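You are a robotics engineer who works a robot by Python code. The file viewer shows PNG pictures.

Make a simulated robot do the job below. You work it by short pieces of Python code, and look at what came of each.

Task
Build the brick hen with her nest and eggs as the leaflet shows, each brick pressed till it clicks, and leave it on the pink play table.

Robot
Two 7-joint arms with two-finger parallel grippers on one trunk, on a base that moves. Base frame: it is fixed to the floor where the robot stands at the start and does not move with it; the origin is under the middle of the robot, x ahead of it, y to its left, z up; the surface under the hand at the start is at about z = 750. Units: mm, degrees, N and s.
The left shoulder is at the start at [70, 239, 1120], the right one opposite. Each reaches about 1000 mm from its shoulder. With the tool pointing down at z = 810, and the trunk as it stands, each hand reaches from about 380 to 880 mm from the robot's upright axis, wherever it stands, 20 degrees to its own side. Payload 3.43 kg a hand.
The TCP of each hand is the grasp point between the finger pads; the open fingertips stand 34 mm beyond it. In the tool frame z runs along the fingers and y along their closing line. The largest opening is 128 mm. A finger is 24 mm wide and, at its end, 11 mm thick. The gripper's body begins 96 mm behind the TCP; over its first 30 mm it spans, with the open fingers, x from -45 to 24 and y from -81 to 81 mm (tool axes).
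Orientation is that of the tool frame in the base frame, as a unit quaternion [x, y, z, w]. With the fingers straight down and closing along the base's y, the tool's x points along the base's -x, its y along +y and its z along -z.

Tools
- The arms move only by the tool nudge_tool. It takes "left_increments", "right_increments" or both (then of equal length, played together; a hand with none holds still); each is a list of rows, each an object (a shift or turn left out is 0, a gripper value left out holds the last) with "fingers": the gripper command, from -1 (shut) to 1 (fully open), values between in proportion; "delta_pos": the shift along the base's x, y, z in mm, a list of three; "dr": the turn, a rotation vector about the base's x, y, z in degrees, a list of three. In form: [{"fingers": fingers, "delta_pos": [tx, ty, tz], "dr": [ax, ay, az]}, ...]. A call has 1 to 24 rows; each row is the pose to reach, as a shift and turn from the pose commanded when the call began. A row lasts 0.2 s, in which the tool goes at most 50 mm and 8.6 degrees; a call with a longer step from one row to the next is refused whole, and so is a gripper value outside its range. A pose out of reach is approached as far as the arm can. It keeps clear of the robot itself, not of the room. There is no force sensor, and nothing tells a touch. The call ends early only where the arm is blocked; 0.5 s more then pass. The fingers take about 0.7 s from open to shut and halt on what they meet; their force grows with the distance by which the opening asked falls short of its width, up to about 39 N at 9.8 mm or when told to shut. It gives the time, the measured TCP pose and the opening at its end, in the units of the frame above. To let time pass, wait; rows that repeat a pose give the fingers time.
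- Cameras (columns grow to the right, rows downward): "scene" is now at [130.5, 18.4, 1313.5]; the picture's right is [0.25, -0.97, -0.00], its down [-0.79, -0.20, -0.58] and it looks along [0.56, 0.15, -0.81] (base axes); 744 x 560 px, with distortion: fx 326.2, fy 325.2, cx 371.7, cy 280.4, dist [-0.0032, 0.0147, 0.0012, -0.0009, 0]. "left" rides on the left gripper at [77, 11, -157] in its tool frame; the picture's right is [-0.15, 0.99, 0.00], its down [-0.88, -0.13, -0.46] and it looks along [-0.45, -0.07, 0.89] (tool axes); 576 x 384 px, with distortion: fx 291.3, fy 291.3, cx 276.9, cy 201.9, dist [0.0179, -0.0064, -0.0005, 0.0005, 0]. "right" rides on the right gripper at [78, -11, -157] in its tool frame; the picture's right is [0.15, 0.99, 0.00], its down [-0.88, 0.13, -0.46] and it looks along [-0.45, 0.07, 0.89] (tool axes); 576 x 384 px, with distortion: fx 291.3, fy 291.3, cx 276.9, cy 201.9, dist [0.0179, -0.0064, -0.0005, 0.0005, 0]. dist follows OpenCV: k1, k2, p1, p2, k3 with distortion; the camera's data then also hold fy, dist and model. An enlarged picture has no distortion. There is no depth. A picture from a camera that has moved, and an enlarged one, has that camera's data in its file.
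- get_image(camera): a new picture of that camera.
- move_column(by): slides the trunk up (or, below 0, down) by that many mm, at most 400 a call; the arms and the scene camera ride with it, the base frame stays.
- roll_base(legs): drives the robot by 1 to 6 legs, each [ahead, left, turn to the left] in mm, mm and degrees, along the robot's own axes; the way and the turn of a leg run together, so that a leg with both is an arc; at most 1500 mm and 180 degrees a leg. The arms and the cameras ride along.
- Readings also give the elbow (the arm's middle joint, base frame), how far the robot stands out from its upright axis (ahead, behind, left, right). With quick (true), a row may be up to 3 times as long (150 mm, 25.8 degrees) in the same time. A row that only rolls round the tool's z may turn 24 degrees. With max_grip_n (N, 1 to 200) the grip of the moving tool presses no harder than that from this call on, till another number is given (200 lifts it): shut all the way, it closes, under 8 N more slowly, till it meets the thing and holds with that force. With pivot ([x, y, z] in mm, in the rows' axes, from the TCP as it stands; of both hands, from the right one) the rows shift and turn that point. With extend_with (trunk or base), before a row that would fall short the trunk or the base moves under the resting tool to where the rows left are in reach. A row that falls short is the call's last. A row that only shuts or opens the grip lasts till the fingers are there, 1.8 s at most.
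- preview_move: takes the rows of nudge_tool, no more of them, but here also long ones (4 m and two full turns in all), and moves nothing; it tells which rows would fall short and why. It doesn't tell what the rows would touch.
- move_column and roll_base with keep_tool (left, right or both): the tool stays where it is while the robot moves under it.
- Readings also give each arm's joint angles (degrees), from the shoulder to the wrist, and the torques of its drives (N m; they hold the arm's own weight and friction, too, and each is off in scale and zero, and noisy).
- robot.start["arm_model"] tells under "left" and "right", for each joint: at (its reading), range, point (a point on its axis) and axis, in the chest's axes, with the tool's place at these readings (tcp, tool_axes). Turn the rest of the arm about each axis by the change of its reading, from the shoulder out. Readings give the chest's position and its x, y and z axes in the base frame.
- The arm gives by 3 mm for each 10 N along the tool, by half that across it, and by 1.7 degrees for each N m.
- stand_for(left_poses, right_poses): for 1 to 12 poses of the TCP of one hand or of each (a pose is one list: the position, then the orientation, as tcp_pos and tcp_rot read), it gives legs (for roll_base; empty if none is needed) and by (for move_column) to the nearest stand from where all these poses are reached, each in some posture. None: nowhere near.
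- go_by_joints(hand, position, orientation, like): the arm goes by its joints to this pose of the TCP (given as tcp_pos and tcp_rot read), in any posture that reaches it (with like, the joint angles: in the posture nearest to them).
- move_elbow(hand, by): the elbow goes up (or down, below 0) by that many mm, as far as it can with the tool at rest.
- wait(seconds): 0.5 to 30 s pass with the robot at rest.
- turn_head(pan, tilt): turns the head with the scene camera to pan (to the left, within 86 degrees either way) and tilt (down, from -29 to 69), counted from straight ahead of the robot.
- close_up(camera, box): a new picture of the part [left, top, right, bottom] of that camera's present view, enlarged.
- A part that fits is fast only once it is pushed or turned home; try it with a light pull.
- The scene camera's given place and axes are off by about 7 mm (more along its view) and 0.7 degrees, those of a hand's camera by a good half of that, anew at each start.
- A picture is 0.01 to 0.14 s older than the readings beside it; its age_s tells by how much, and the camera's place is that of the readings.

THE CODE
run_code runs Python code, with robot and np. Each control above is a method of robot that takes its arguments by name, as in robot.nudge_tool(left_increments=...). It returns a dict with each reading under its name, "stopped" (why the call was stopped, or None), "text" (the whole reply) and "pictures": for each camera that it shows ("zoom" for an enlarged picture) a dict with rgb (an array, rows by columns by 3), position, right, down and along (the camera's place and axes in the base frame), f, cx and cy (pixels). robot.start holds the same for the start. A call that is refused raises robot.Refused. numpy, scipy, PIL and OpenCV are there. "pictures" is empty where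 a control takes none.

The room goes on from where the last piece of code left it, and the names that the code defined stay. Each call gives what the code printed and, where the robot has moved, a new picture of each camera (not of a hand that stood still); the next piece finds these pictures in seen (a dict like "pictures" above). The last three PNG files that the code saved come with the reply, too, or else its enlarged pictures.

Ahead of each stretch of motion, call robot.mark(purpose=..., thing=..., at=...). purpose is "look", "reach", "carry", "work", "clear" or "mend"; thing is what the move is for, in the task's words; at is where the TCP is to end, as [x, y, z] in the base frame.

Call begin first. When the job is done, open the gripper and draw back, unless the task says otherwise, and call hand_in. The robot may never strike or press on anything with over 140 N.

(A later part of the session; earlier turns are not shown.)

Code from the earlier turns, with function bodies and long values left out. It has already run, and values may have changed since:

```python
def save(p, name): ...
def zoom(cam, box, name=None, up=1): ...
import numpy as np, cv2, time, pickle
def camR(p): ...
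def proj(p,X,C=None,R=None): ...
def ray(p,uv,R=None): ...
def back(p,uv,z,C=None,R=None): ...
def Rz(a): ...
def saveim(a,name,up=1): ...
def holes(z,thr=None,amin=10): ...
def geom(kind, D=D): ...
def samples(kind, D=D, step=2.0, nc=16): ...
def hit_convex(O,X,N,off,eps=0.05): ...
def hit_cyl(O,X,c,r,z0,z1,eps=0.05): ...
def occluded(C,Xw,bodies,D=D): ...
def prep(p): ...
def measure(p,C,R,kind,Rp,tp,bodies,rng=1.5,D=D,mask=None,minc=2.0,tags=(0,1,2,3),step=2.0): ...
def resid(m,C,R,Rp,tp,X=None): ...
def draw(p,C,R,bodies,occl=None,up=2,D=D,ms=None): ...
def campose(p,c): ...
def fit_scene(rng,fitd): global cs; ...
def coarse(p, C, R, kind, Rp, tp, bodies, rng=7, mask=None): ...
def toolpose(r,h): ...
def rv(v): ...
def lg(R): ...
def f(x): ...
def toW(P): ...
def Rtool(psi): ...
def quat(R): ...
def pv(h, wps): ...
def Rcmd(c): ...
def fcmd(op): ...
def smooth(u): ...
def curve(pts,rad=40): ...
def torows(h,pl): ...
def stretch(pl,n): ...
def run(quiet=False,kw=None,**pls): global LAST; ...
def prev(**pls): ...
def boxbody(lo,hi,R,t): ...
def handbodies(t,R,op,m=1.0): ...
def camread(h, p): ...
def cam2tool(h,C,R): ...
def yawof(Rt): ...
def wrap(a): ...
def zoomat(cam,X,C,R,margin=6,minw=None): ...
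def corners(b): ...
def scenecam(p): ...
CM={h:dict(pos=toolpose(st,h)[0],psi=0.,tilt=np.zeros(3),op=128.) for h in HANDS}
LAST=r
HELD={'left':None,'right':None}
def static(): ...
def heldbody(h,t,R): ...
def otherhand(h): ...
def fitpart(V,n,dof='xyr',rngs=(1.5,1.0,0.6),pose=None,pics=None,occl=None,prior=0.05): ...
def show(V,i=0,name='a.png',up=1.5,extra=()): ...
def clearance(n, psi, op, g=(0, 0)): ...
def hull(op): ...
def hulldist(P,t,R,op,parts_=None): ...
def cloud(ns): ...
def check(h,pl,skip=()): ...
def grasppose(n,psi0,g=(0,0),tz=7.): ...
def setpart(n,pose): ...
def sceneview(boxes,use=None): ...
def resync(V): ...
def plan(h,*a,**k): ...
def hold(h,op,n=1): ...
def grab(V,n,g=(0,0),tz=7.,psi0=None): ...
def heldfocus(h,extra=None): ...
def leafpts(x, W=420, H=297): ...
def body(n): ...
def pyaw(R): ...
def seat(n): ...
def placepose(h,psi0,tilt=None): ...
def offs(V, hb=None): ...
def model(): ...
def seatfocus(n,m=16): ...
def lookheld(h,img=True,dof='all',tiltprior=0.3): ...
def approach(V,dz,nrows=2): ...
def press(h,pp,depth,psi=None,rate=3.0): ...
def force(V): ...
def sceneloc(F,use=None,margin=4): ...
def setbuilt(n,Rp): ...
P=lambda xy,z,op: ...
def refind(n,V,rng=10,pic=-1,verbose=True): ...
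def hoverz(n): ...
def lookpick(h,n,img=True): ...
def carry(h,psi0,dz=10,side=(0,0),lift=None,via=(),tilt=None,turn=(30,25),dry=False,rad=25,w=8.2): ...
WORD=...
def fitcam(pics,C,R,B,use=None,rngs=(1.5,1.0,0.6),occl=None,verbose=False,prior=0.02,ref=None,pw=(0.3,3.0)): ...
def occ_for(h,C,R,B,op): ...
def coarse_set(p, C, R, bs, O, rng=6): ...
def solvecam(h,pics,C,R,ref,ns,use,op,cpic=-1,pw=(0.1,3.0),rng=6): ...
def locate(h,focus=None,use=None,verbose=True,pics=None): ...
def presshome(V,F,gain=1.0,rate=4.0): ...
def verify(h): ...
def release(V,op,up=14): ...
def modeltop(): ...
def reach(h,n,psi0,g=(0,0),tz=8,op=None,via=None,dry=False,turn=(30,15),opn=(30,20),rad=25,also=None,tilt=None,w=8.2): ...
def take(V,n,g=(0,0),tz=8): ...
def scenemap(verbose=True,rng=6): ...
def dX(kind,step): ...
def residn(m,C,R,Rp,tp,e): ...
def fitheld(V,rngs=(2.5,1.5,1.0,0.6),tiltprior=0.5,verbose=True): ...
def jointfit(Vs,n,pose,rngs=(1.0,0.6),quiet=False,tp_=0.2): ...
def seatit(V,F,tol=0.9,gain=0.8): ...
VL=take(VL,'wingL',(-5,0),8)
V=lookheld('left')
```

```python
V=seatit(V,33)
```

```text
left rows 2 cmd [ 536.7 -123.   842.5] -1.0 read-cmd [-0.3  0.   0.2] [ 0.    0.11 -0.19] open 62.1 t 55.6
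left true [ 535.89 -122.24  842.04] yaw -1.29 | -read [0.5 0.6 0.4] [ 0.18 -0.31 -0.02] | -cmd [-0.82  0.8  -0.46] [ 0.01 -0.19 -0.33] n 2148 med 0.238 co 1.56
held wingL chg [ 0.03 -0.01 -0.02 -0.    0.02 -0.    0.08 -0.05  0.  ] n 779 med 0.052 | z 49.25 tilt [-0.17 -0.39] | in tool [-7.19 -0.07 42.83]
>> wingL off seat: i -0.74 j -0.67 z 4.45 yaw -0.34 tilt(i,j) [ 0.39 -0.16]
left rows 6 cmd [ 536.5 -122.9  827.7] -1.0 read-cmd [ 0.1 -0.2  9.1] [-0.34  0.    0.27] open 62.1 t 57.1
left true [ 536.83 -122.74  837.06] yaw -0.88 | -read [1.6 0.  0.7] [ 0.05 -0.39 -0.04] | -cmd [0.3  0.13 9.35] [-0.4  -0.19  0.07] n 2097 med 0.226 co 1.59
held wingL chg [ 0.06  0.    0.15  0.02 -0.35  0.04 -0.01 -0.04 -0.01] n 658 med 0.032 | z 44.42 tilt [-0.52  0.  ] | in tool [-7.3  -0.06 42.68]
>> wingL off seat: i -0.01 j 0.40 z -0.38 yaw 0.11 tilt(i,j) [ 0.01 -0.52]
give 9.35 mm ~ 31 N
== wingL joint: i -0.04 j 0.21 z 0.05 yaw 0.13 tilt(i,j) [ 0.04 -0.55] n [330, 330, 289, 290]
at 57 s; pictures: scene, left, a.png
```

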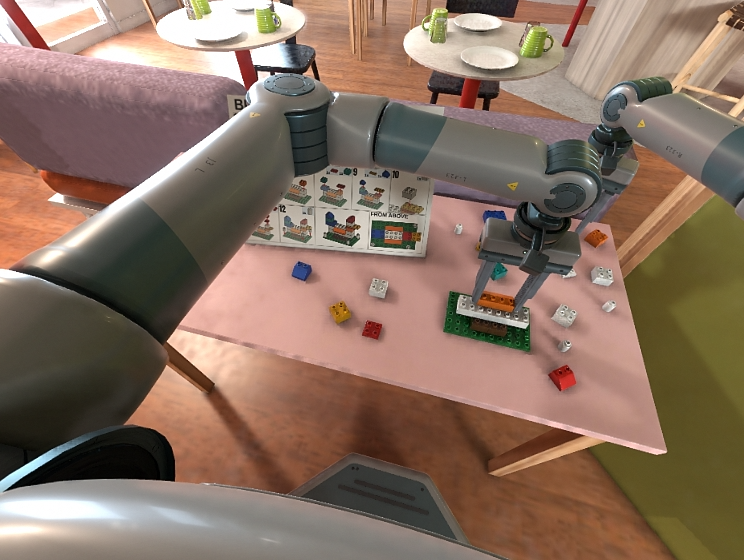

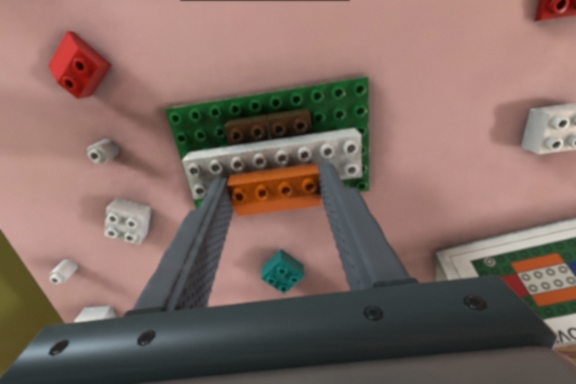

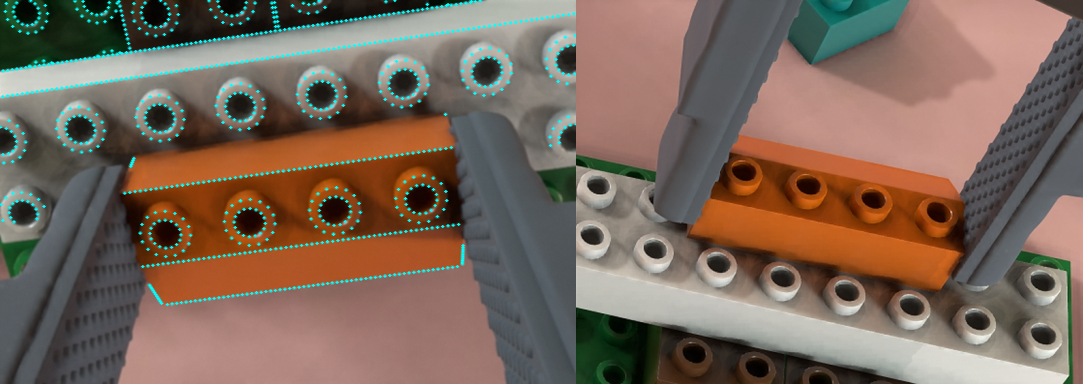

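```python
release(V,74)
VL=reach('left','whiteL',-1,op=48,via=[CM['left']['pos']+[0,0,42],np.array([544,70,880.]),np.array([544.3,100.9,850])])
VR=lookpick('right','wingR')
VR=take(VR,'wingR',(-2.0,0),8)
pl=carry('right',-181,dz=10,side=(0,-4),dry=True,turn=(15,22))
print(LAST['text'].split('right joints allow')[1][:60])
```

```text
left: rows 10 leaflet 87 parts 0.0 (row 1) | every row is in reach
finger room (np.float64(47.1), 'spare') leaflet at grasp 82
left rows 10 cmd [544.3 100.9 817.2] -1.5 read-cmd [ 1.7 -2.3  1.7] [-0.   -0.11  0.37] open 48.3 t 61.5
left true [546.04  99.81 818.68] yaw -1.29 | -read [ 1.2  2.2 -0.5] [ 0.1  -0.22  0.04] | -cmd [ 1.74 -1.1   1.5 ] [-0.09 -0.1   0.23] n 1676 med 0.243 co 1.58
whiteL [0.05 0.05 0.05] (634, 0.116)
right true [ 808.72 -262.28  816.71] yaw -21.45 | -read [0.5 0.3 0.1] [0.05 0.   0.08] | -cmd [-0.16 -1.68 -0.46] [ 0.18  0.08 -0.01] n 1972 med 0.171 co 1.61
wingR [ 0.03 -0.03 -0.01] (951, 0.09)
right rows 5 cmd [ 809.4 -260.9  792. ] -21.4 read-cmd [-0.  -0.2 -1.6] [ 0.13  0.09 -0.02] open 62.3 t 63.9
right true [ 810.25 -261.42  790.75] yaw -21.46 | -read [ 1.2  0.5 -1. ] [ 0.06 -0.07  0.02] | -cmd [ 0.84 -0.56 -1.23] [ 0.17  0.25 -0.05] n 1211 med 0.183 co 1.58
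held wingR chg [-0.54  0.15  1.52 -0.13 -0.19  0.03  0.02 -0.03 -0.02] n 414 med 0.049 | z 0.28 tilt [ 0.07 -0.04] | in tool [-1.47 -0.06 40.48]
tips over part bottom 6.48
right: rows 23 leaflet 156 parts 5.8 (row 23) held [40, 50, 66, 78, 77, 76, 76, 76, 76, 76, 73, 68, 66, 65, 55, 42, 34, 24, 18, 18, 16, 5, 4] | every row is in reach
 a turn about the tool's z of: [300.0, -40.0]
trunk travel l
at 64 s; pictures: scene, right, left, a.png
```

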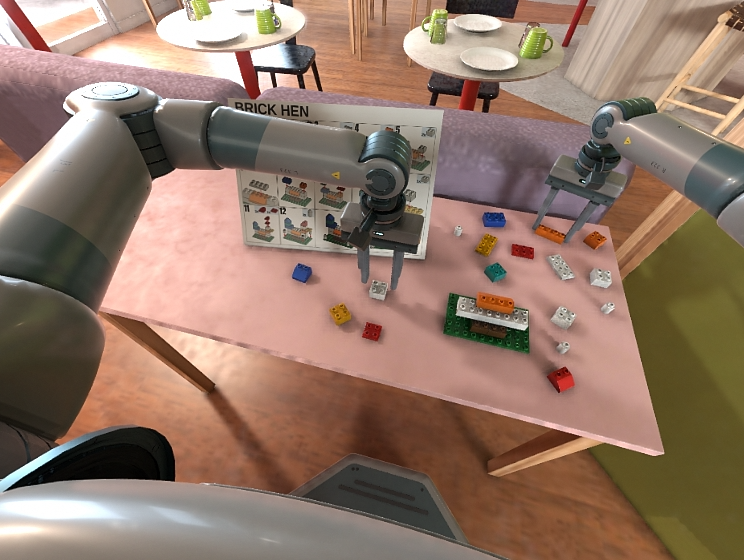

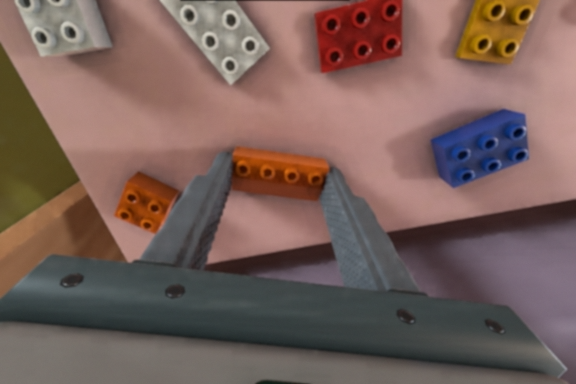

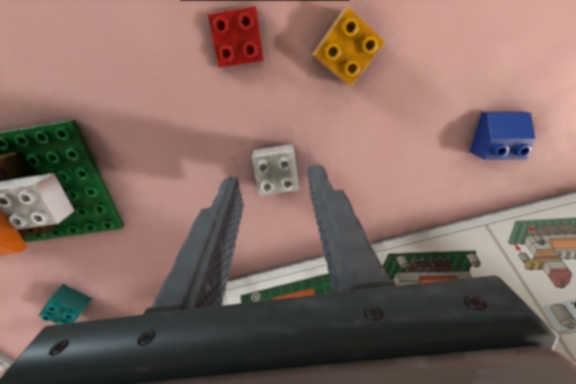

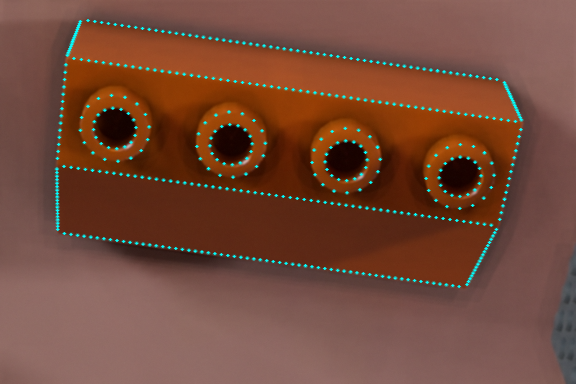

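```python
carry('right',-181,dz=10,side=(0,-4),turn=(15,22))
V=lookheld('right')
```

```text
right: rows 23 leaflet 156 parts 5.8 (row 23) held [40, 50, 66, 78, 77, 76, 76, 76, 76, 76, 73, 68, 66, 65, 55, 42, 34, 24, 18, 18, 16, 5, 4] | every row is in reach
right rows 23 cmd [ 509.3 -122.6  845.3] -181.1 read-cmd [-3.1  1.  -0.2] [-0.11  0.12  0.28] open 62.3 t 69.0
right true [ 508.95 -121.17  846.04] yaw 178.9 | -read [ 1.9  0.  -1. ] [ 0.1  -0.07 -0.23] | -cmd [-0.39  1.48  0.78] [-0.06 -0.16 -0.02] n 2356 med 0.152 co 1.65
held wingR chg [-0.13 -0.   -0.65  0.24  0.19 -0.09  0.11  0.   -0.02] n 817 med 0.059 | z 54.93 tilt [ 0.24 -0.23] | in tool [-1.63 -0.1  41.13]
>> wingR off seat: i -1.46 j -4.46 z 10.13 yaw -0.11 tilt(i,j) [0.23 0.25]
at 69 s; pictures: scene, right, a.png
```

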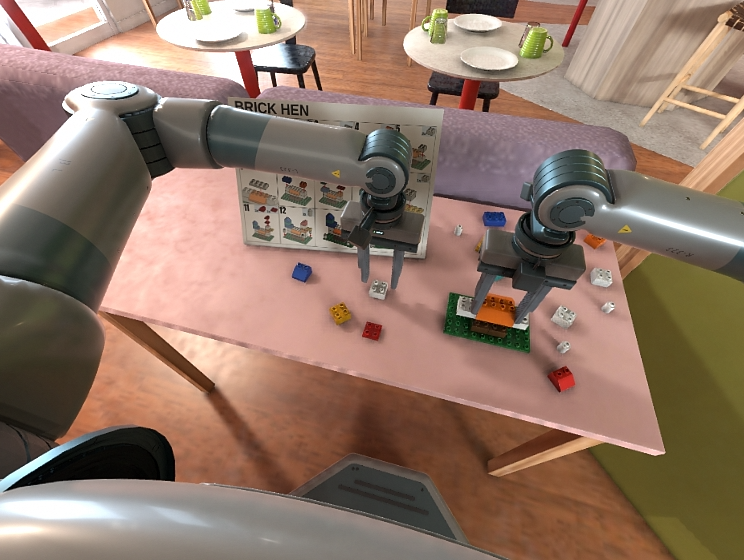

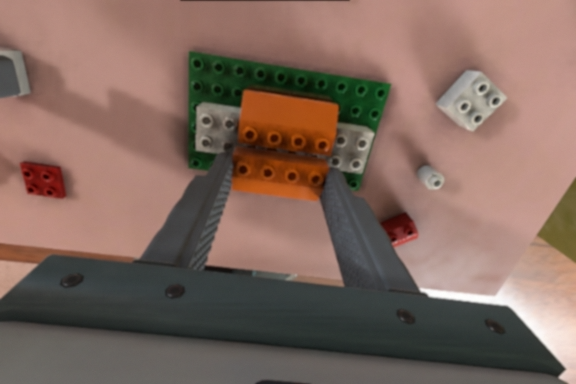

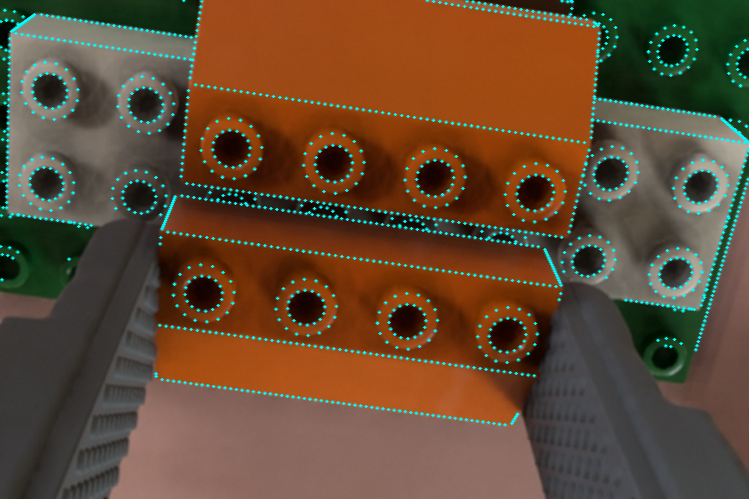

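```python
V=seatit(V,35)
```

```text
right rows 2 cmd [ 513.5 -122.8  840.8] -181.0 read-cmd [-0.   0.2  0.2] [-0.11  0.    0.2 ] open 62.3 t 69.7
right true [ 513.34 -122.01  840.36] yaw 178.97 | -read [ 2.5 -0.1 -0.5] [ 0.13 -0.05 -0.06] | -cmd [-0.16  0.75 -0.45] [-0.06 -0.17 -0.04] n 2036 med 0.16 co 1.69
held wingR chg [-0.1  -0.03 -0.32 -0.08 -0.02  0.01  0.22  0.02 -0.01] n 663 med 0.064 | z 48.93 tilt [ 0.21 -0.16] | in tool [-1.73 -0.06 41.45]
>> wingR off seat: i -0.66 j -0.15 z 4.13 yaw -0.02 tilt(i,j) [0.16 0.22]
right rows 6 cmd [ 513.5 -122.6  825.7] -181.0 read-cmd [-0.8 -0.4 10. ] [-0.12 -0.23  0.21] open 62.3 t 71.2
plate moved [ 1.81 -0.43] 0.16
right true [ 514.67 -123.18  834.98] yaw 179.11 | -read [ 2.2  0.5 -0.5] [ 0.07 -0.02  0.04] | -cmd [ 1.13 -0.61  9.25] [-0.08 -0.37  0.12] n 2026 med 0.175 co 1.13
held wingR chg [-0.07 -0.08  0.09 -0.22  0.22  0.09  0.08 -0.02 -0.01] n 638 med 0.046 | z 43.64 tilt [0.23 0.08] | in tool [-1.83  0.06 41.35]
>> wingR off seat: i 0.18 j -0.57 z -1.16 yaw 0.06 tilt(i,j) [-0.08  0.23]
give 9.25 mm ~ 31 N
== wingR joint: i 0.01 j -0.10 z -0.08 yaw 0.05 tilt(i,j) [-0.06  0.17] n [320, 320, 355, 356]
at 71 s; pictures: scene, right, a.png
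```

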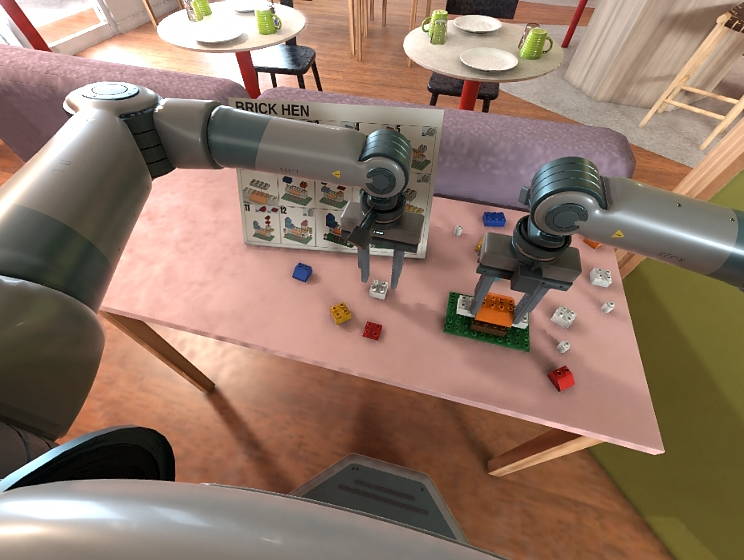

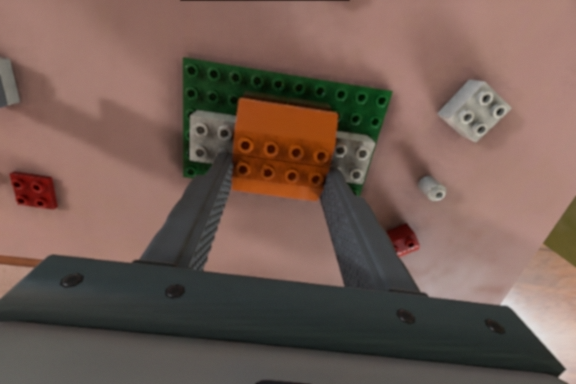

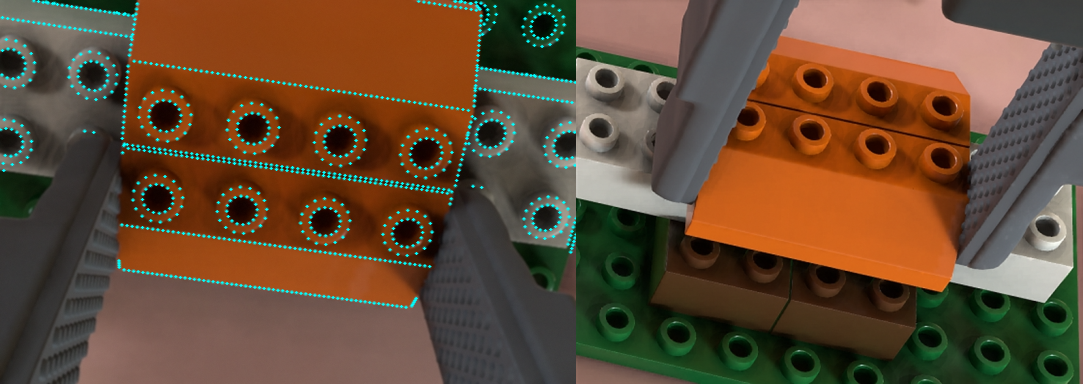

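```python
lib17=r'''
def lookheld(h,img=True,tiltprior=0.5,joint=True):
    n=HELD[h]['n']
    V=locate(h,[heldfocus(h),heldfocus(h,seatfocus(n))],use=model()); V['nf']=2
    hb=fitheld(V,tiltprior=tiltprior,verbose=False); V['off']=offs(V,hb)
    if joint:
        VS=sceneloc(corners(hb)); V['VS']=VS
        pose,d,dy,tl=jointfit([V,VS],n,hb[1:],rngs=(1.5,1.0,0.6),tp_=0.5); V['joint']=(pose,d,dy,tl)
        if np.linalg.norm(d-V['off'][0])<2.5:
            HELD[h]['R']=V['Rt'].T@pose[0]; HELD[h]['t']=(pose[1]-V['t'])@V['Rt']; V['off']=(d,dy); hb=(hb[0],)+pose
        else: print('views disagree')
    print('in tool',HELD[h]['t'].round(2))
    if img: pair(V,hb)
    return V
def pair(V,hb):
    a=draw(V['pics'][1],V['C'],V['R'],V['B']+[hb],V['B']+[hb]+handbodies(V['t'],V['Rt'],V['op'],0),up=1)
    if 'VS' in V: a=np.hstack([a,cv2.resize(np.asarray(V['VS']['pics'][0]['rgb']).astype(np.uint8),(507,384),interpolation=cv2.INTER_AREA)])
    saveim(a,'a.png')
def verify(h):
    V=lookheld(h); force(V); return V
def seatit(V,F,tol=1.0,gain=0.8):
    h=V['h']; approach(V,5.2); V=lookheld(h); d,dy=V['off']
    if max(abs(d[:2]))>tol or abs(dy)>1.2 or d[2]<3.6: 
        print('not aligned, no press'); return V
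    return presshome(V,F,gain)
'''
open('lib17.py','w').write(lib17); exec(lib17)
release(V,74)
V=reach('right','whiteM',-118,op=48)
V=take(V,'whiteM',(0,0),6)
carry('right',-91,dz=10,side=(4,0))
V=lookheld('right')
```

```text
right: rows 11 leaflet 166 parts 0.0 (row 1) | every row is in reach
finger room (np.float64(20.8), 'eggB') leaflet at grasp 237
right rows 11 cmd [ 570.  -268.2  817.2] -117.7 read-cmd [ 2.3  0.3 -0.8] [-0.06  0.1   0.41] open 48.2 t 75.0
right true [ 572.41 -267.94  817.12] yaw -117.37 | -read [ 1.8  0.9 -0.8] [0.07 0.06 0.04] | -cmd [ 2.39  0.21 -0.06] [ 0.05 -0.01  0.37] n 2213 med 0.211 co 1.62
whiteM [ 0.   -0.08 -0.13] (631, 0.092)
right rows 5 cmd [ 570.  -268.2  790. ] -117.9 read-cmd [-3.1 -1.1  1.1] [0.1  0.06 0.14] open 30.5 t 76.9
right true [ 567.86 -268.78  791.27] yaw -117.92 | -read [2.8 1.  0.1] [ 0.04  0.01 -0.09] | -cmd [-2.15 -0.54  1.29] [ 0.18  0.06 -0.05] n 1608 med 0.202 co 1.68
held whiteM chg [ 0.94  1.92 -0.72  0.14 -0.05  0.09 -0.   -0.07  0.01] n 260 med 0.032 | z 0.57 tilt [ 0.   -0.32] | in tool [ 2.16 -0.07 40.72]
tips over part bottom 6.72
right: rows 8 leaflet 216 parts 9.4 (row 8) held [38, 44, 66, 53, 38, 21, 5, 4] | every row is in reach
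right rows 8 cmd [ 528.9 -177.5  845.5] -91.0 read-cmd [-3.  -3.1  0.5] [ 0.16  0.16 -0.15] open 30.5 t 79.0
right true [ 527.84 -179.26  845.24] yaw -91.2 | -read [ 1.6  0.6 -0.5] [ 0.11 -0.12 -0.03] | -cmd [-1.07 -1.76 -0.26] [ 0.37  0.02 -0.22] n 1939 med 0.164 co 1.73
>> whiteM off seat: i 5.65 j -1.07 z 9.30 yaw -0.18 tilt(i,j) [0.63 0.13]
== whiteM joint: i 5.48 j -1.09 z 9.74 yaw -0.12 tilt(i,j) [0.57 0.13] n [260, 261, 149, 149]
in tool [ 2.2  -0.11 40.73]
at 79 s; pictures: scene, right, a.png
```

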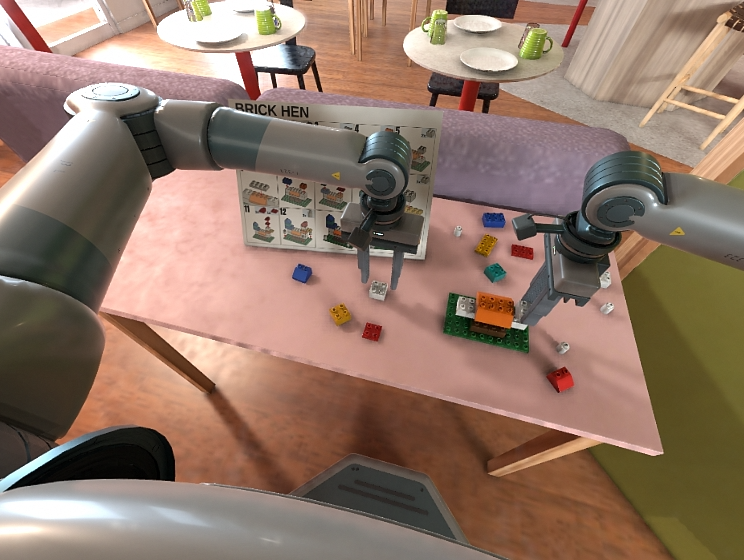

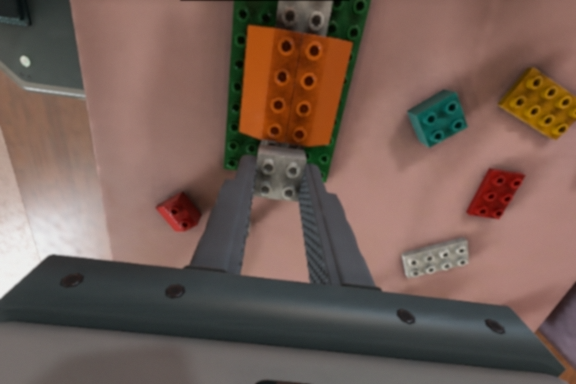

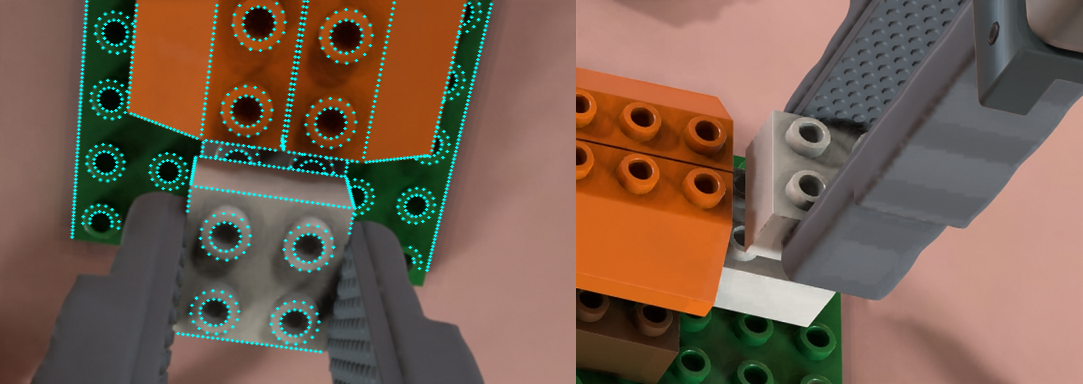

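```python
V=seatit(V,27)
```

```text
right rows 2 cmd [ 529.  -173.5  840.7] -91.1 read-cmd [ 0.5 -0.5  0.4] [ 0.08  0.08 -0.05] open 30.5 t 79.7
right true [ 530.99 -173.32  841.3 ] yaw -91.29 | -read [ 2.2  1.1 -0.5] [ 0.05 -0.07 -0.12] | -cmd [1.98 0.22 0.59] [ 0.29 -0.03 -0.21] n 1731 med 0.177 co 1.76
>> whiteM off seat: i -0.49 j 1.90 z 5.63 yaw -0.59 tilt(i,j) [0.5  0.34]
== whiteM joint: i -0.46 j 1.81 z 5.68 yaw -0.71 tilt(i,j) [0.28 0.55] n [208, 207, 94, 94]
in tool [ 2.2  -0.3  40.85]
not aligned, no press
at 80 s; pictures: scene, right, a.png
```

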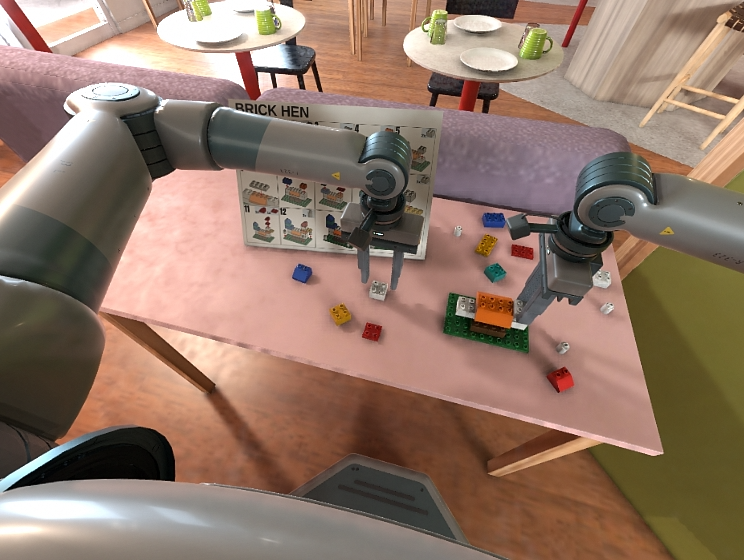

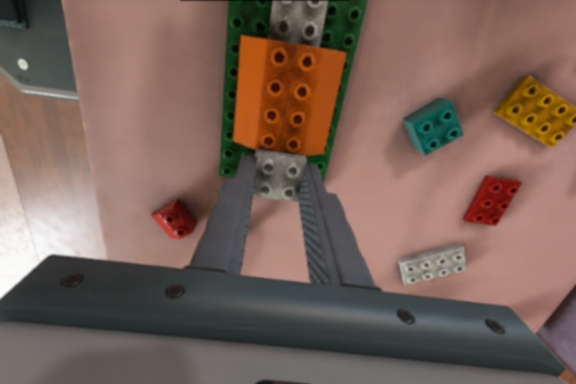

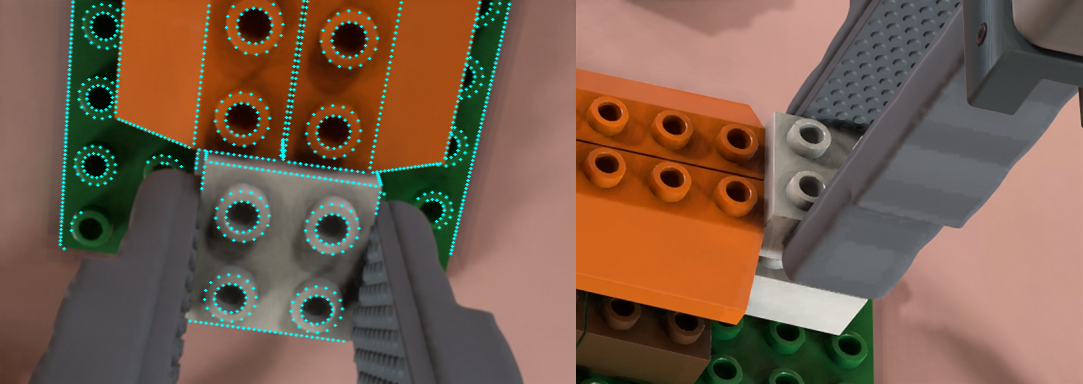

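```python
def trim(V,gain=0.85,dz=4.8):
    h=V['h']; resync(V); c=CM[h]; pp,psi=placepose(h,c['psi']); xy=c['pos'][:2]+gain*(pp[:2]-c['pos'][:2])
    run(**{h:[dict(c,pos=np.r_[xy,pp[2]+dz],psi=c['psi']+gain*(psi-c['psi']))]}); return lookheld(h)
def seatit(V,F,tol=1.0,gain=0.8,first=True):
    h=V['h']
    if first: approach(V,5.2); V=lookheld(h)
    for k in range(2):
        d,dy=V['off']
        if max(abs(d[:2]))>tol or abs(dy)>1.2: V=trim(V)
    d,dy=V['off']
    if max(abs(d[:2]))>tol or abs(dy)>1.2 or d[2]<3.0: 
        print('not aligned, no press'); return V
    return presshome(V,F,gain)
V=seatit(V,27,first=False)
```

```text
right rows 1 cmd [ 529.5 -173.5  840.4] -90.7 read-cmd [-2.6  0.   0.8] [0.16 0.16 0.37] open 30.5 t 80.3
right true [ 528.43 -173.46  840.12] yaw -90.56 | -read [ 1.4 -0.1 -0.3] [ 0.06 -0.16 -0.01] | -cmd [-1.05  0.05 -0.3 ] [ 0.37 -0.02  0.14] n 1728 med 0.174 co 1.77
>> whiteM off seat: i -0.45 j -0.90 z 4.61 yaw 0.10 tilt(i,j) [0.62 0.85]
== whiteM joint: i -0.45 j -0.93 z 4.66 yaw 0.11 tilt(i,j) [0.55 0.91] n [207, 209, 95, 95]
in tool [ 2.32 -0.44 40.7 ]
right rows 5 cmd [ 529.2 -173.6  827.4] -90.7 read-cmd [-1.   0.4  8.4] [0.   0.   0.18] open 30.5 t 81.6
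right true [ 528.83 -173.52  835.47] yaw -90.87 | -read [ 1.3  0.2 -0.9] [ 0.07 -0.21 -0.23] | -cmd [-0.34  0.11  8.09] [ 0.17 -0.19 -0.2 ] n 1711 med 0.166 co 1.73
>> whiteM off seat: i -0.23 j -0.39 z -0.06 yaw -0.19 tilt(i,j) [0.46 0.74]
== whiteM joint: i -0.22 j -0.38 z -0.00 yaw -0.14 tilt(i,j) [0.32 0.72] n [198, 199, 85, 85]
in tool [ 2.27 -0.44 40.7 ]
give 8.09 mm ~ 27 N
at 82 s; pictures: scene, right, a.png
```

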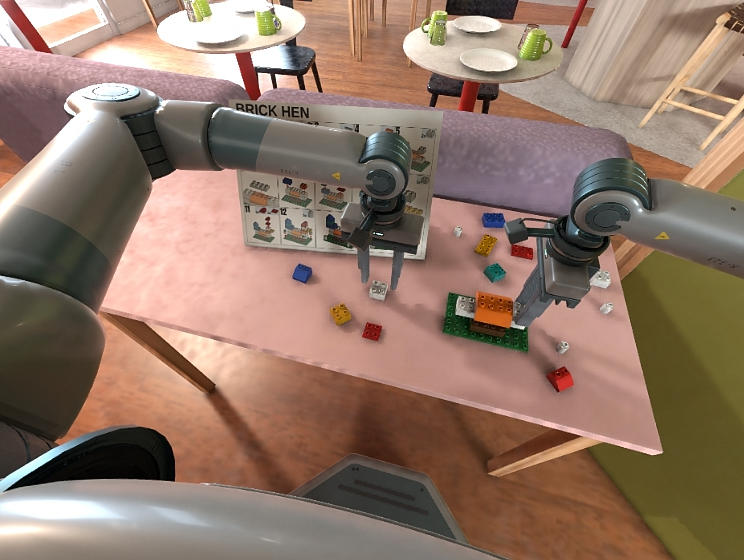

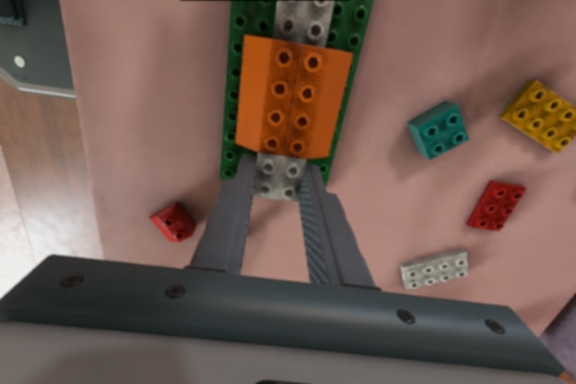

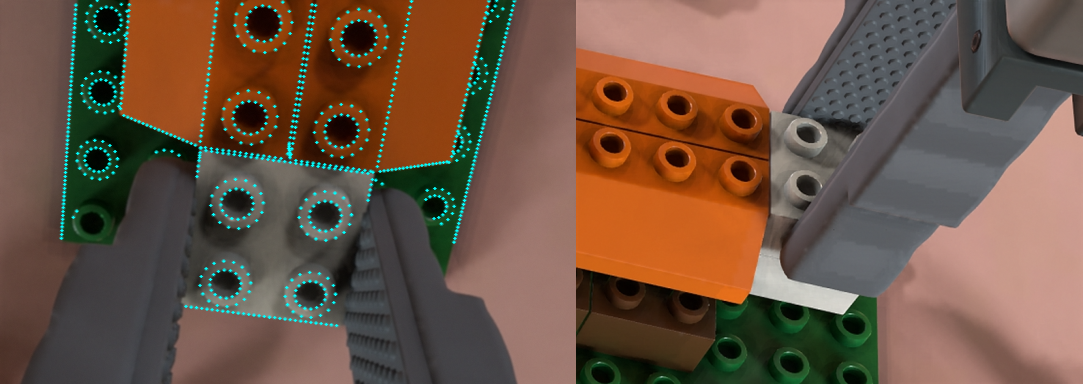

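```python
release(V,42)
VR=reach('right','wplate',-153,op=48)
VL=lookpick('left','whiteL')
VL=take(VL,'whiteL',(0,0),6)
carry('left',89,dz=10,side=(-4,0))
V=lookheld('left')
```

```text
right: rows 11 leaflet 193 parts 0.0 (row 1) | every row is in reach
finger room (np.float64(24.3), 'red3') leaflet at grasp 229
right rows 11 cmd [ 710.3 -276.9  804.4] -153.5 read-cmd [-2.1  1.5  2.3] [-0.11  0.45  0.28] open 48.2 t 85.3
right true [ 710.43 -275.71  805.48] yaw -153.31 | -read [ 3.2 -1.  -0.1] [ 0.01  0.08 -0.01] | -cmd [0.12 1.2  1.1 ] [-0.02  0.34  0.15] n 1676 med 0.191 co 1.69
wplate [-0.01 -0.05  0.01] (966, 0.116)
left true [546.13  99.97 820.12] yaw -1.41 | -read [ 1.6  1.5 -0.2] [-0.17 -0.02 -0.09] | -cmd [ 1.83 -0.94  2.95] [-0.39  0.1   0.11] n 1726 med 0.284 co 1.48
whiteL [ 0.07 -0.11 -0.05] (641, 0.13)
left rows 5 cmd [544.4 100.8 790. ] -1.5 read-cmd [-2.1 -0.5 -3.1] [0.   0.23 0.25] open 30.7 t 87.2
left true [543.02 100.99 788.83] yaw -1.44 | -read [ 1.4 -0.4  0.8] [-0.19 -0.05 -0.06] | -cmd [-1.4   0.14 -1.15] [-0.22  0.15  0.07] n 886 med 0.241 co 1.53
held whiteL chg [ 1.19 -0.17  1.56  0.21  0.02  0.41  0.11 -0.02  0.03] n 256 med 0.05 | z 0.42 tilt [0.17 0.01] | in tool [-1.18 -0.11 38.44]
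tips over part bottom 4.44
left: rows 15 leaflet 87 parts 6.0 (row 15) held [57, 62, 75, 91, 95, 96, 92, 79, 67, 56, 46, 38, 24, 5, 4] | every row is in reach
left rows 15 cmd [530.4 -72.5 843.2] 88.7 read-cmd [-0.8 -0.9 -0.3] [ 0.08 -0.24  0.33] open 30.7 t 91.3
plate moved [-0.08  0.89] 0.09
left true [530.39 -74.75 841.93] yaw 88.9 | -read [ 0.9 -1.6 -0.2] [ 0.12 -0.16  0.01] | -cmd [ 0.03 -2.22 -1.29] [ 0.2  -0.46  0.21] n 2037 med 0.213 co 1.15
>> whiteL off seat: i -0.22 j 0.46 z 9.83 yaw 0.01 tilt(i,j) [-0.53 -0.26]
== whiteL joint: i -0.52 j 0.49 z 9.69 yaw 0.10 tilt(i,j) [ 0.12 -0.25] n [216, 216, 59, 59]
in tool [-0.67 -0.07 37.46]
at 91 s; pictures: scene, right, left, a.png
```

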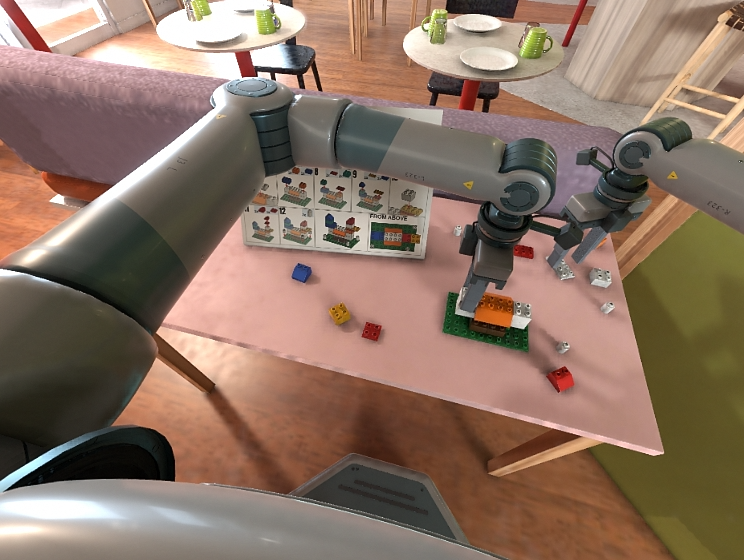

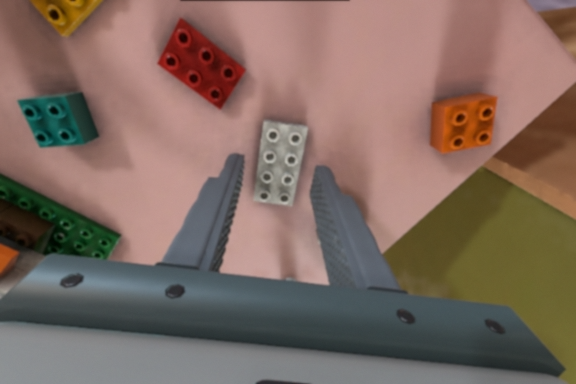

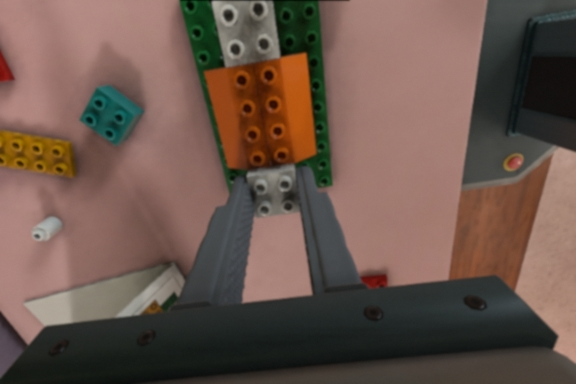

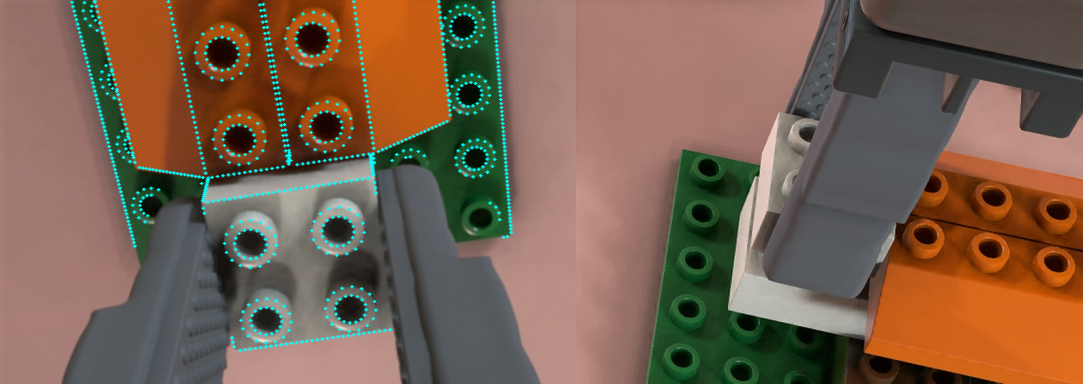

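```python
V=seatit(V,27)
```

```text
left rows 2 cmd [530.2 -75.1 837.4] 88.8 read-cmd [-0.6  0.2  1.1] [ 0.08 -0.24  0.22] open 30.7 t 92.0
left true [530.56 -74.62 837.87] yaw 88.93 | -read [-0.1 -2.   0.6] [ 0.21 -0.06  0.06] | -cmd [0.37 0.52 0.43] [ 0.2  -0.43  0.13] n 1949 med 0.206 co 1.78
>> whiteL off seat: i -0.36 j 0.56 z 5.87 yaw 0.12 tilt(i,j) [-0.38 -0.14]
== whiteL joint: i -0.59 j 0.68 z 5.75 yaw -0.01 tilt(i,j) [ 0.1  -0.41] n [208, 208, 58, 58]
in tool [-0.61 -0.12 37.34]
left rows 5 cmd [530.2 -75.  824. ] 88.9 read-cmd [ 0.5  1.4 12.7] [-0.32  0.   -0.08] open 30.7 t 93.2
left true [531.58 -74.5  835.99] yaw 88.83 | -read [ 0.8 -1.2  0.3] [ 0.41 -0.   -0.04] | -cmd [ 1.35  0.48 11.97] [-0.11 -0.19 -0.11] n 1906 med 0.198 co 1.73
>> whiteL off seat: i -0.02 j 1.43 z 4.38 yaw -0.54 tilt(i,j) [-0.94  0.14]
== whiteL joint: i -0.29 j 1.56 z 4.00 yaw -0.74 tilt(i,j) [-0.67 -0.05] n [204, 205, 44, 52]
in tool [-0.38 -0.13 37.22]
give 11.97 mm ~ 40 N
at 93 s; pictures: scene, left, a.png
```

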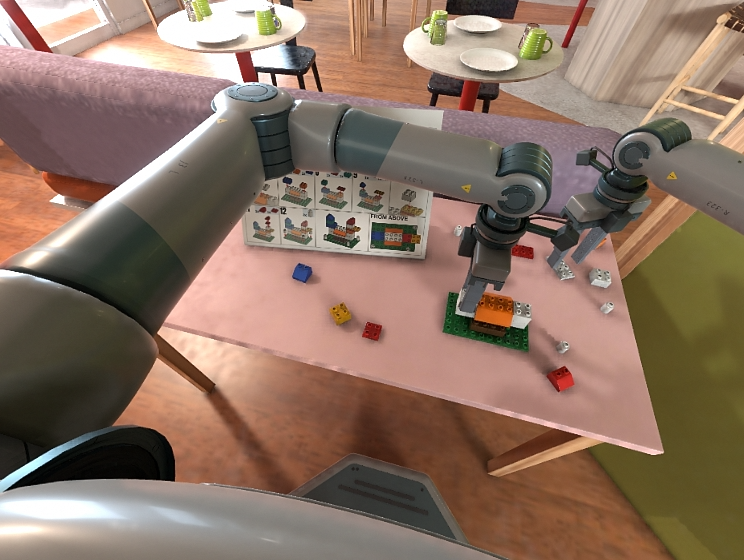

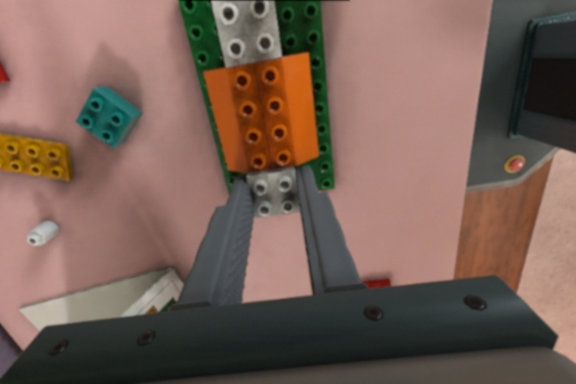

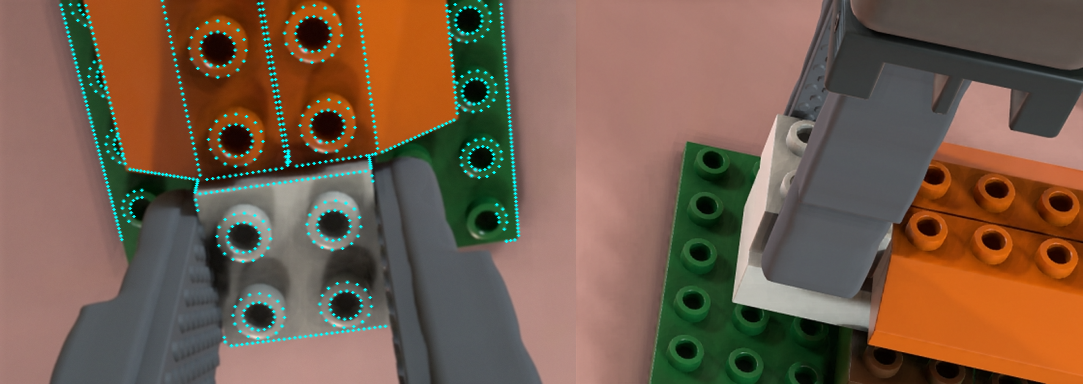

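```python
def slide(V,gain=1.0,dz=3.0):
    h=V['h']; c=dict(CM[h]); zc=c['pos'][2]; loaded=V['t'][2]-zc>3
    pp,psi=placepose(h,c['psi']); d=pp-V['t']; dpsi=wrap(psi-yawof(V['Rt']))
    rows=[]
    if loaded: rows+=[dict(c,pos=np.r_[c['pos'][:2],(zc+pp[2]+dz)/2]),dict(c,pos=np.r_[c['pos'][:2],pp[2]+dz])]
    rows+=[dict(c,pos=np.r_[c['pos'][:2]+gain*d[:2],pp[2]+dz],psi=c['psi']+gain*dpsi)]
    run(**{h:rows}); V=lookheld(h); force(V); return V
robot.mark(purpose='mend',thing=WORD['whiteL'],at=placepose('left',89)[0].tolist())
V=slide(V,0.7)
```

```text
left rows 3 cmd [529.2 -75.2 835. ] 89.5 read-cmd [0.6 2.8 1.7] [-0.16  0.    0.05] open 30.7 t 94.2
left true [530.84 -74.61 836.07] yaw 89.13 | -read [ 1. -1. -0.] [ 0.34 -0.01 -0.11] | -cmd [1.62 0.61 1.07] [-0.03 -0.22 -0.33] n 1931 med 0.198 co 1.77
>> whiteL off seat: i 0.03 j 0.71 z 4.44 yaw -0.21 tilt(i,j) [-0.98  0.16]
== whiteL joint: i -0.31 j 0.82 z 4.05 yaw -0.33 tilt(i,j) [-0.54  0.  ] n [203, 202, 55, 52]
in tool [-0.47 -0.11 37.24]
give 1.07 mm ~ 4 N
at 94 s; pictures: scene, a.png
```

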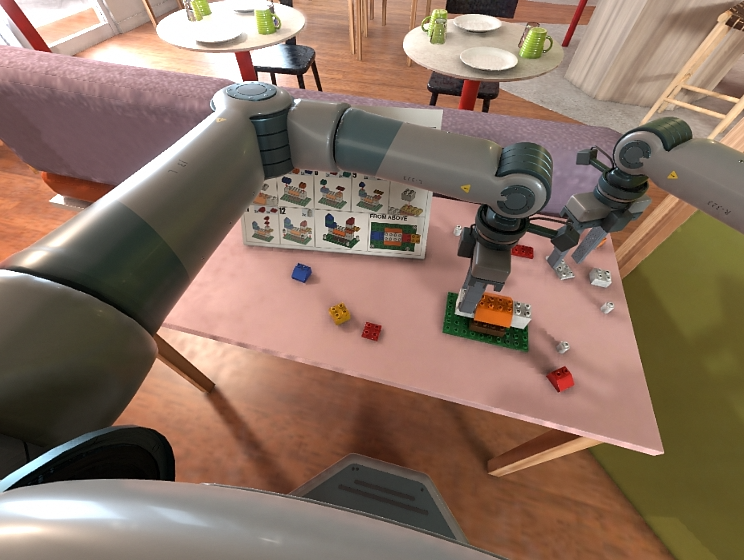

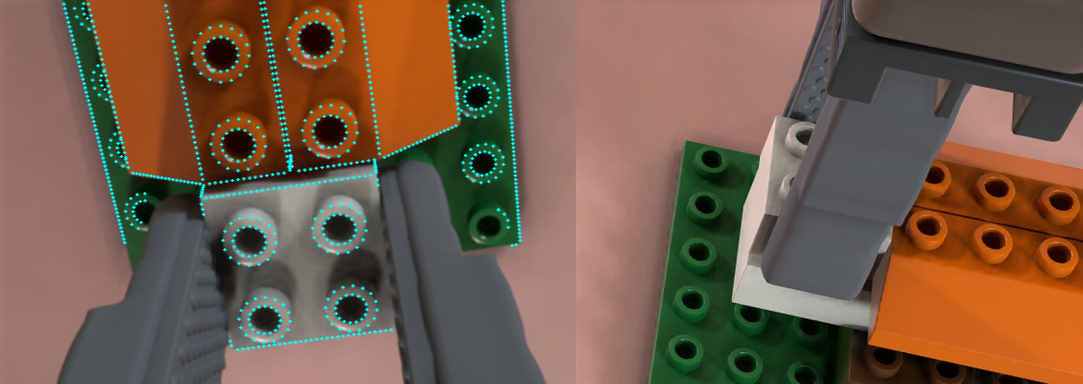

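```python
V=slide(V,1.0,2.5)
```

```text
left rows 1 cmd [528.5 -75.5 834.5] 89.8 read-cmd [0.4 2.5 1.5] [-0.16  0.   -0.11] open 30.7 t 94.8
plate moved [-0.82  1.03] 0.25
left true [529.12 -74.22 835.51] yaw 89.33 | -read [ 1.4 -1.4 -0.8] [ 0.2   0.02 -0.  ] | -cmd [0.57 1.32 0.99] [ 0.04 -0.16 -0.46] n 1957 med 0.198 co 1.16
>> whiteL off seat: i 0.72 j -0.04 z 3.88 yaw -0.22 tilt(i,j) [-0.92  0.27]
== whiteL joint: i 0.05 j -0.07 z 3.16 yaw -0.22 tilt(i,j) [0.1  0.46] n [198, 199, 57, 57]
in tool [-0.71  0.06 37.57]
give 0.99 mm ~ 3 N
at 95 s; pictures: scene, a.png
```

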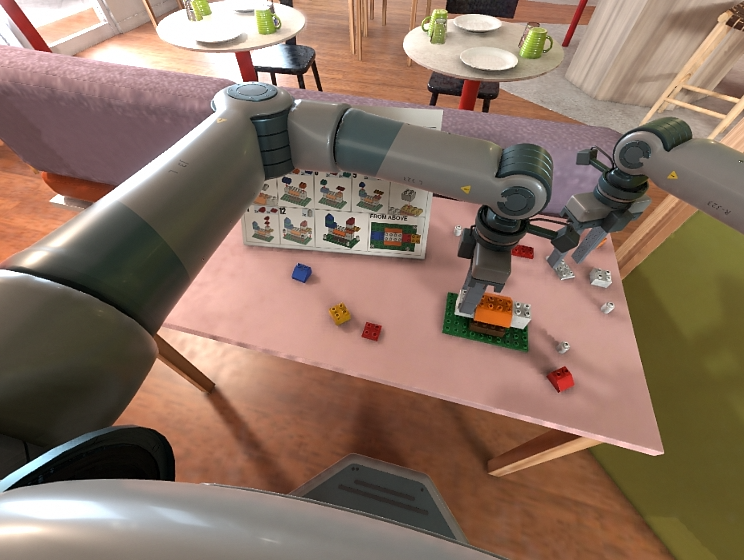

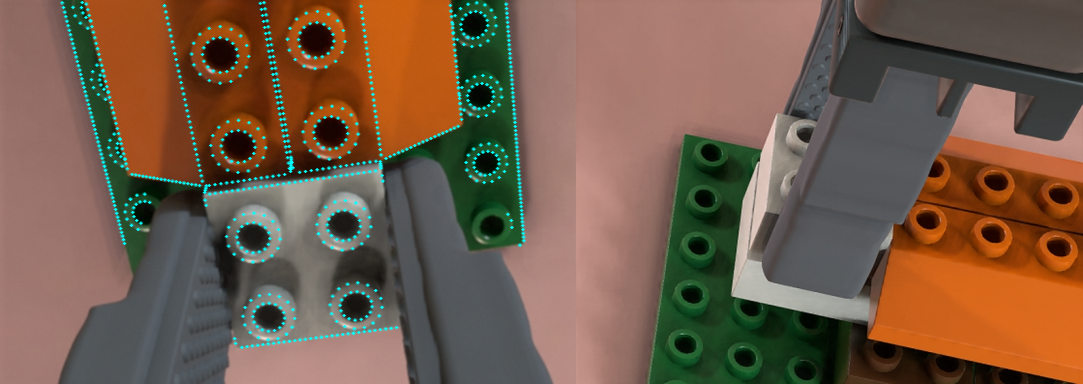

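```python
def pushdown(V,F,rate=4.0):
    h=V['h']; c=dict(CM[h]); pp,psi=placepose(h,c['psi']); z0=c['pos'][2]; z1=pp[2]-0.3*F
    m=max(1,int(np.ceil((z0-z1)/rate)))
    robot.mark(purpose='work',thing=WORD[HELD[h]['n']],at=pp.tolist())
    run(**{h:[dict(c,pos=np.r_[c['pos'][:2],z]) for z in np.linspace(z0,z1,m+1)[1:]]})
    return verify(h)
V=pushdown(V,22)
```

```text
left rows 3 cmd [528.5 -75.5 825.7] 89.8 read-cmd [0.5 2.4 6.6] [-0.32  0.   -0.27] open 30.7 t 95.7
left true [529.12 -74.17 832.13] yaw 89.27 | -read [ 0.  -1.1  1. ] [0.35 0.02 0.02] | -cmd [0.57 1.38 6.38] [-0.04 -0.21 -0.52] n 1923 med 0.195 co 1.79
>> whiteL off seat: i 0.54 j -0.07 z 0.43 yaw -0.05 tilt(i,j) [-0.74  0.36]
== whiteL joint: i 0.17 j 0.15 z -0.01 yaw -0.36 tilt(i,j) [-0.25 -0.08] n [193, 193, 30, 30]
in tool [-0.59 -0.14 37.36]
give 6.38 mm ~ 21 N
at 96 s; pictures: scene, left, a.png
```

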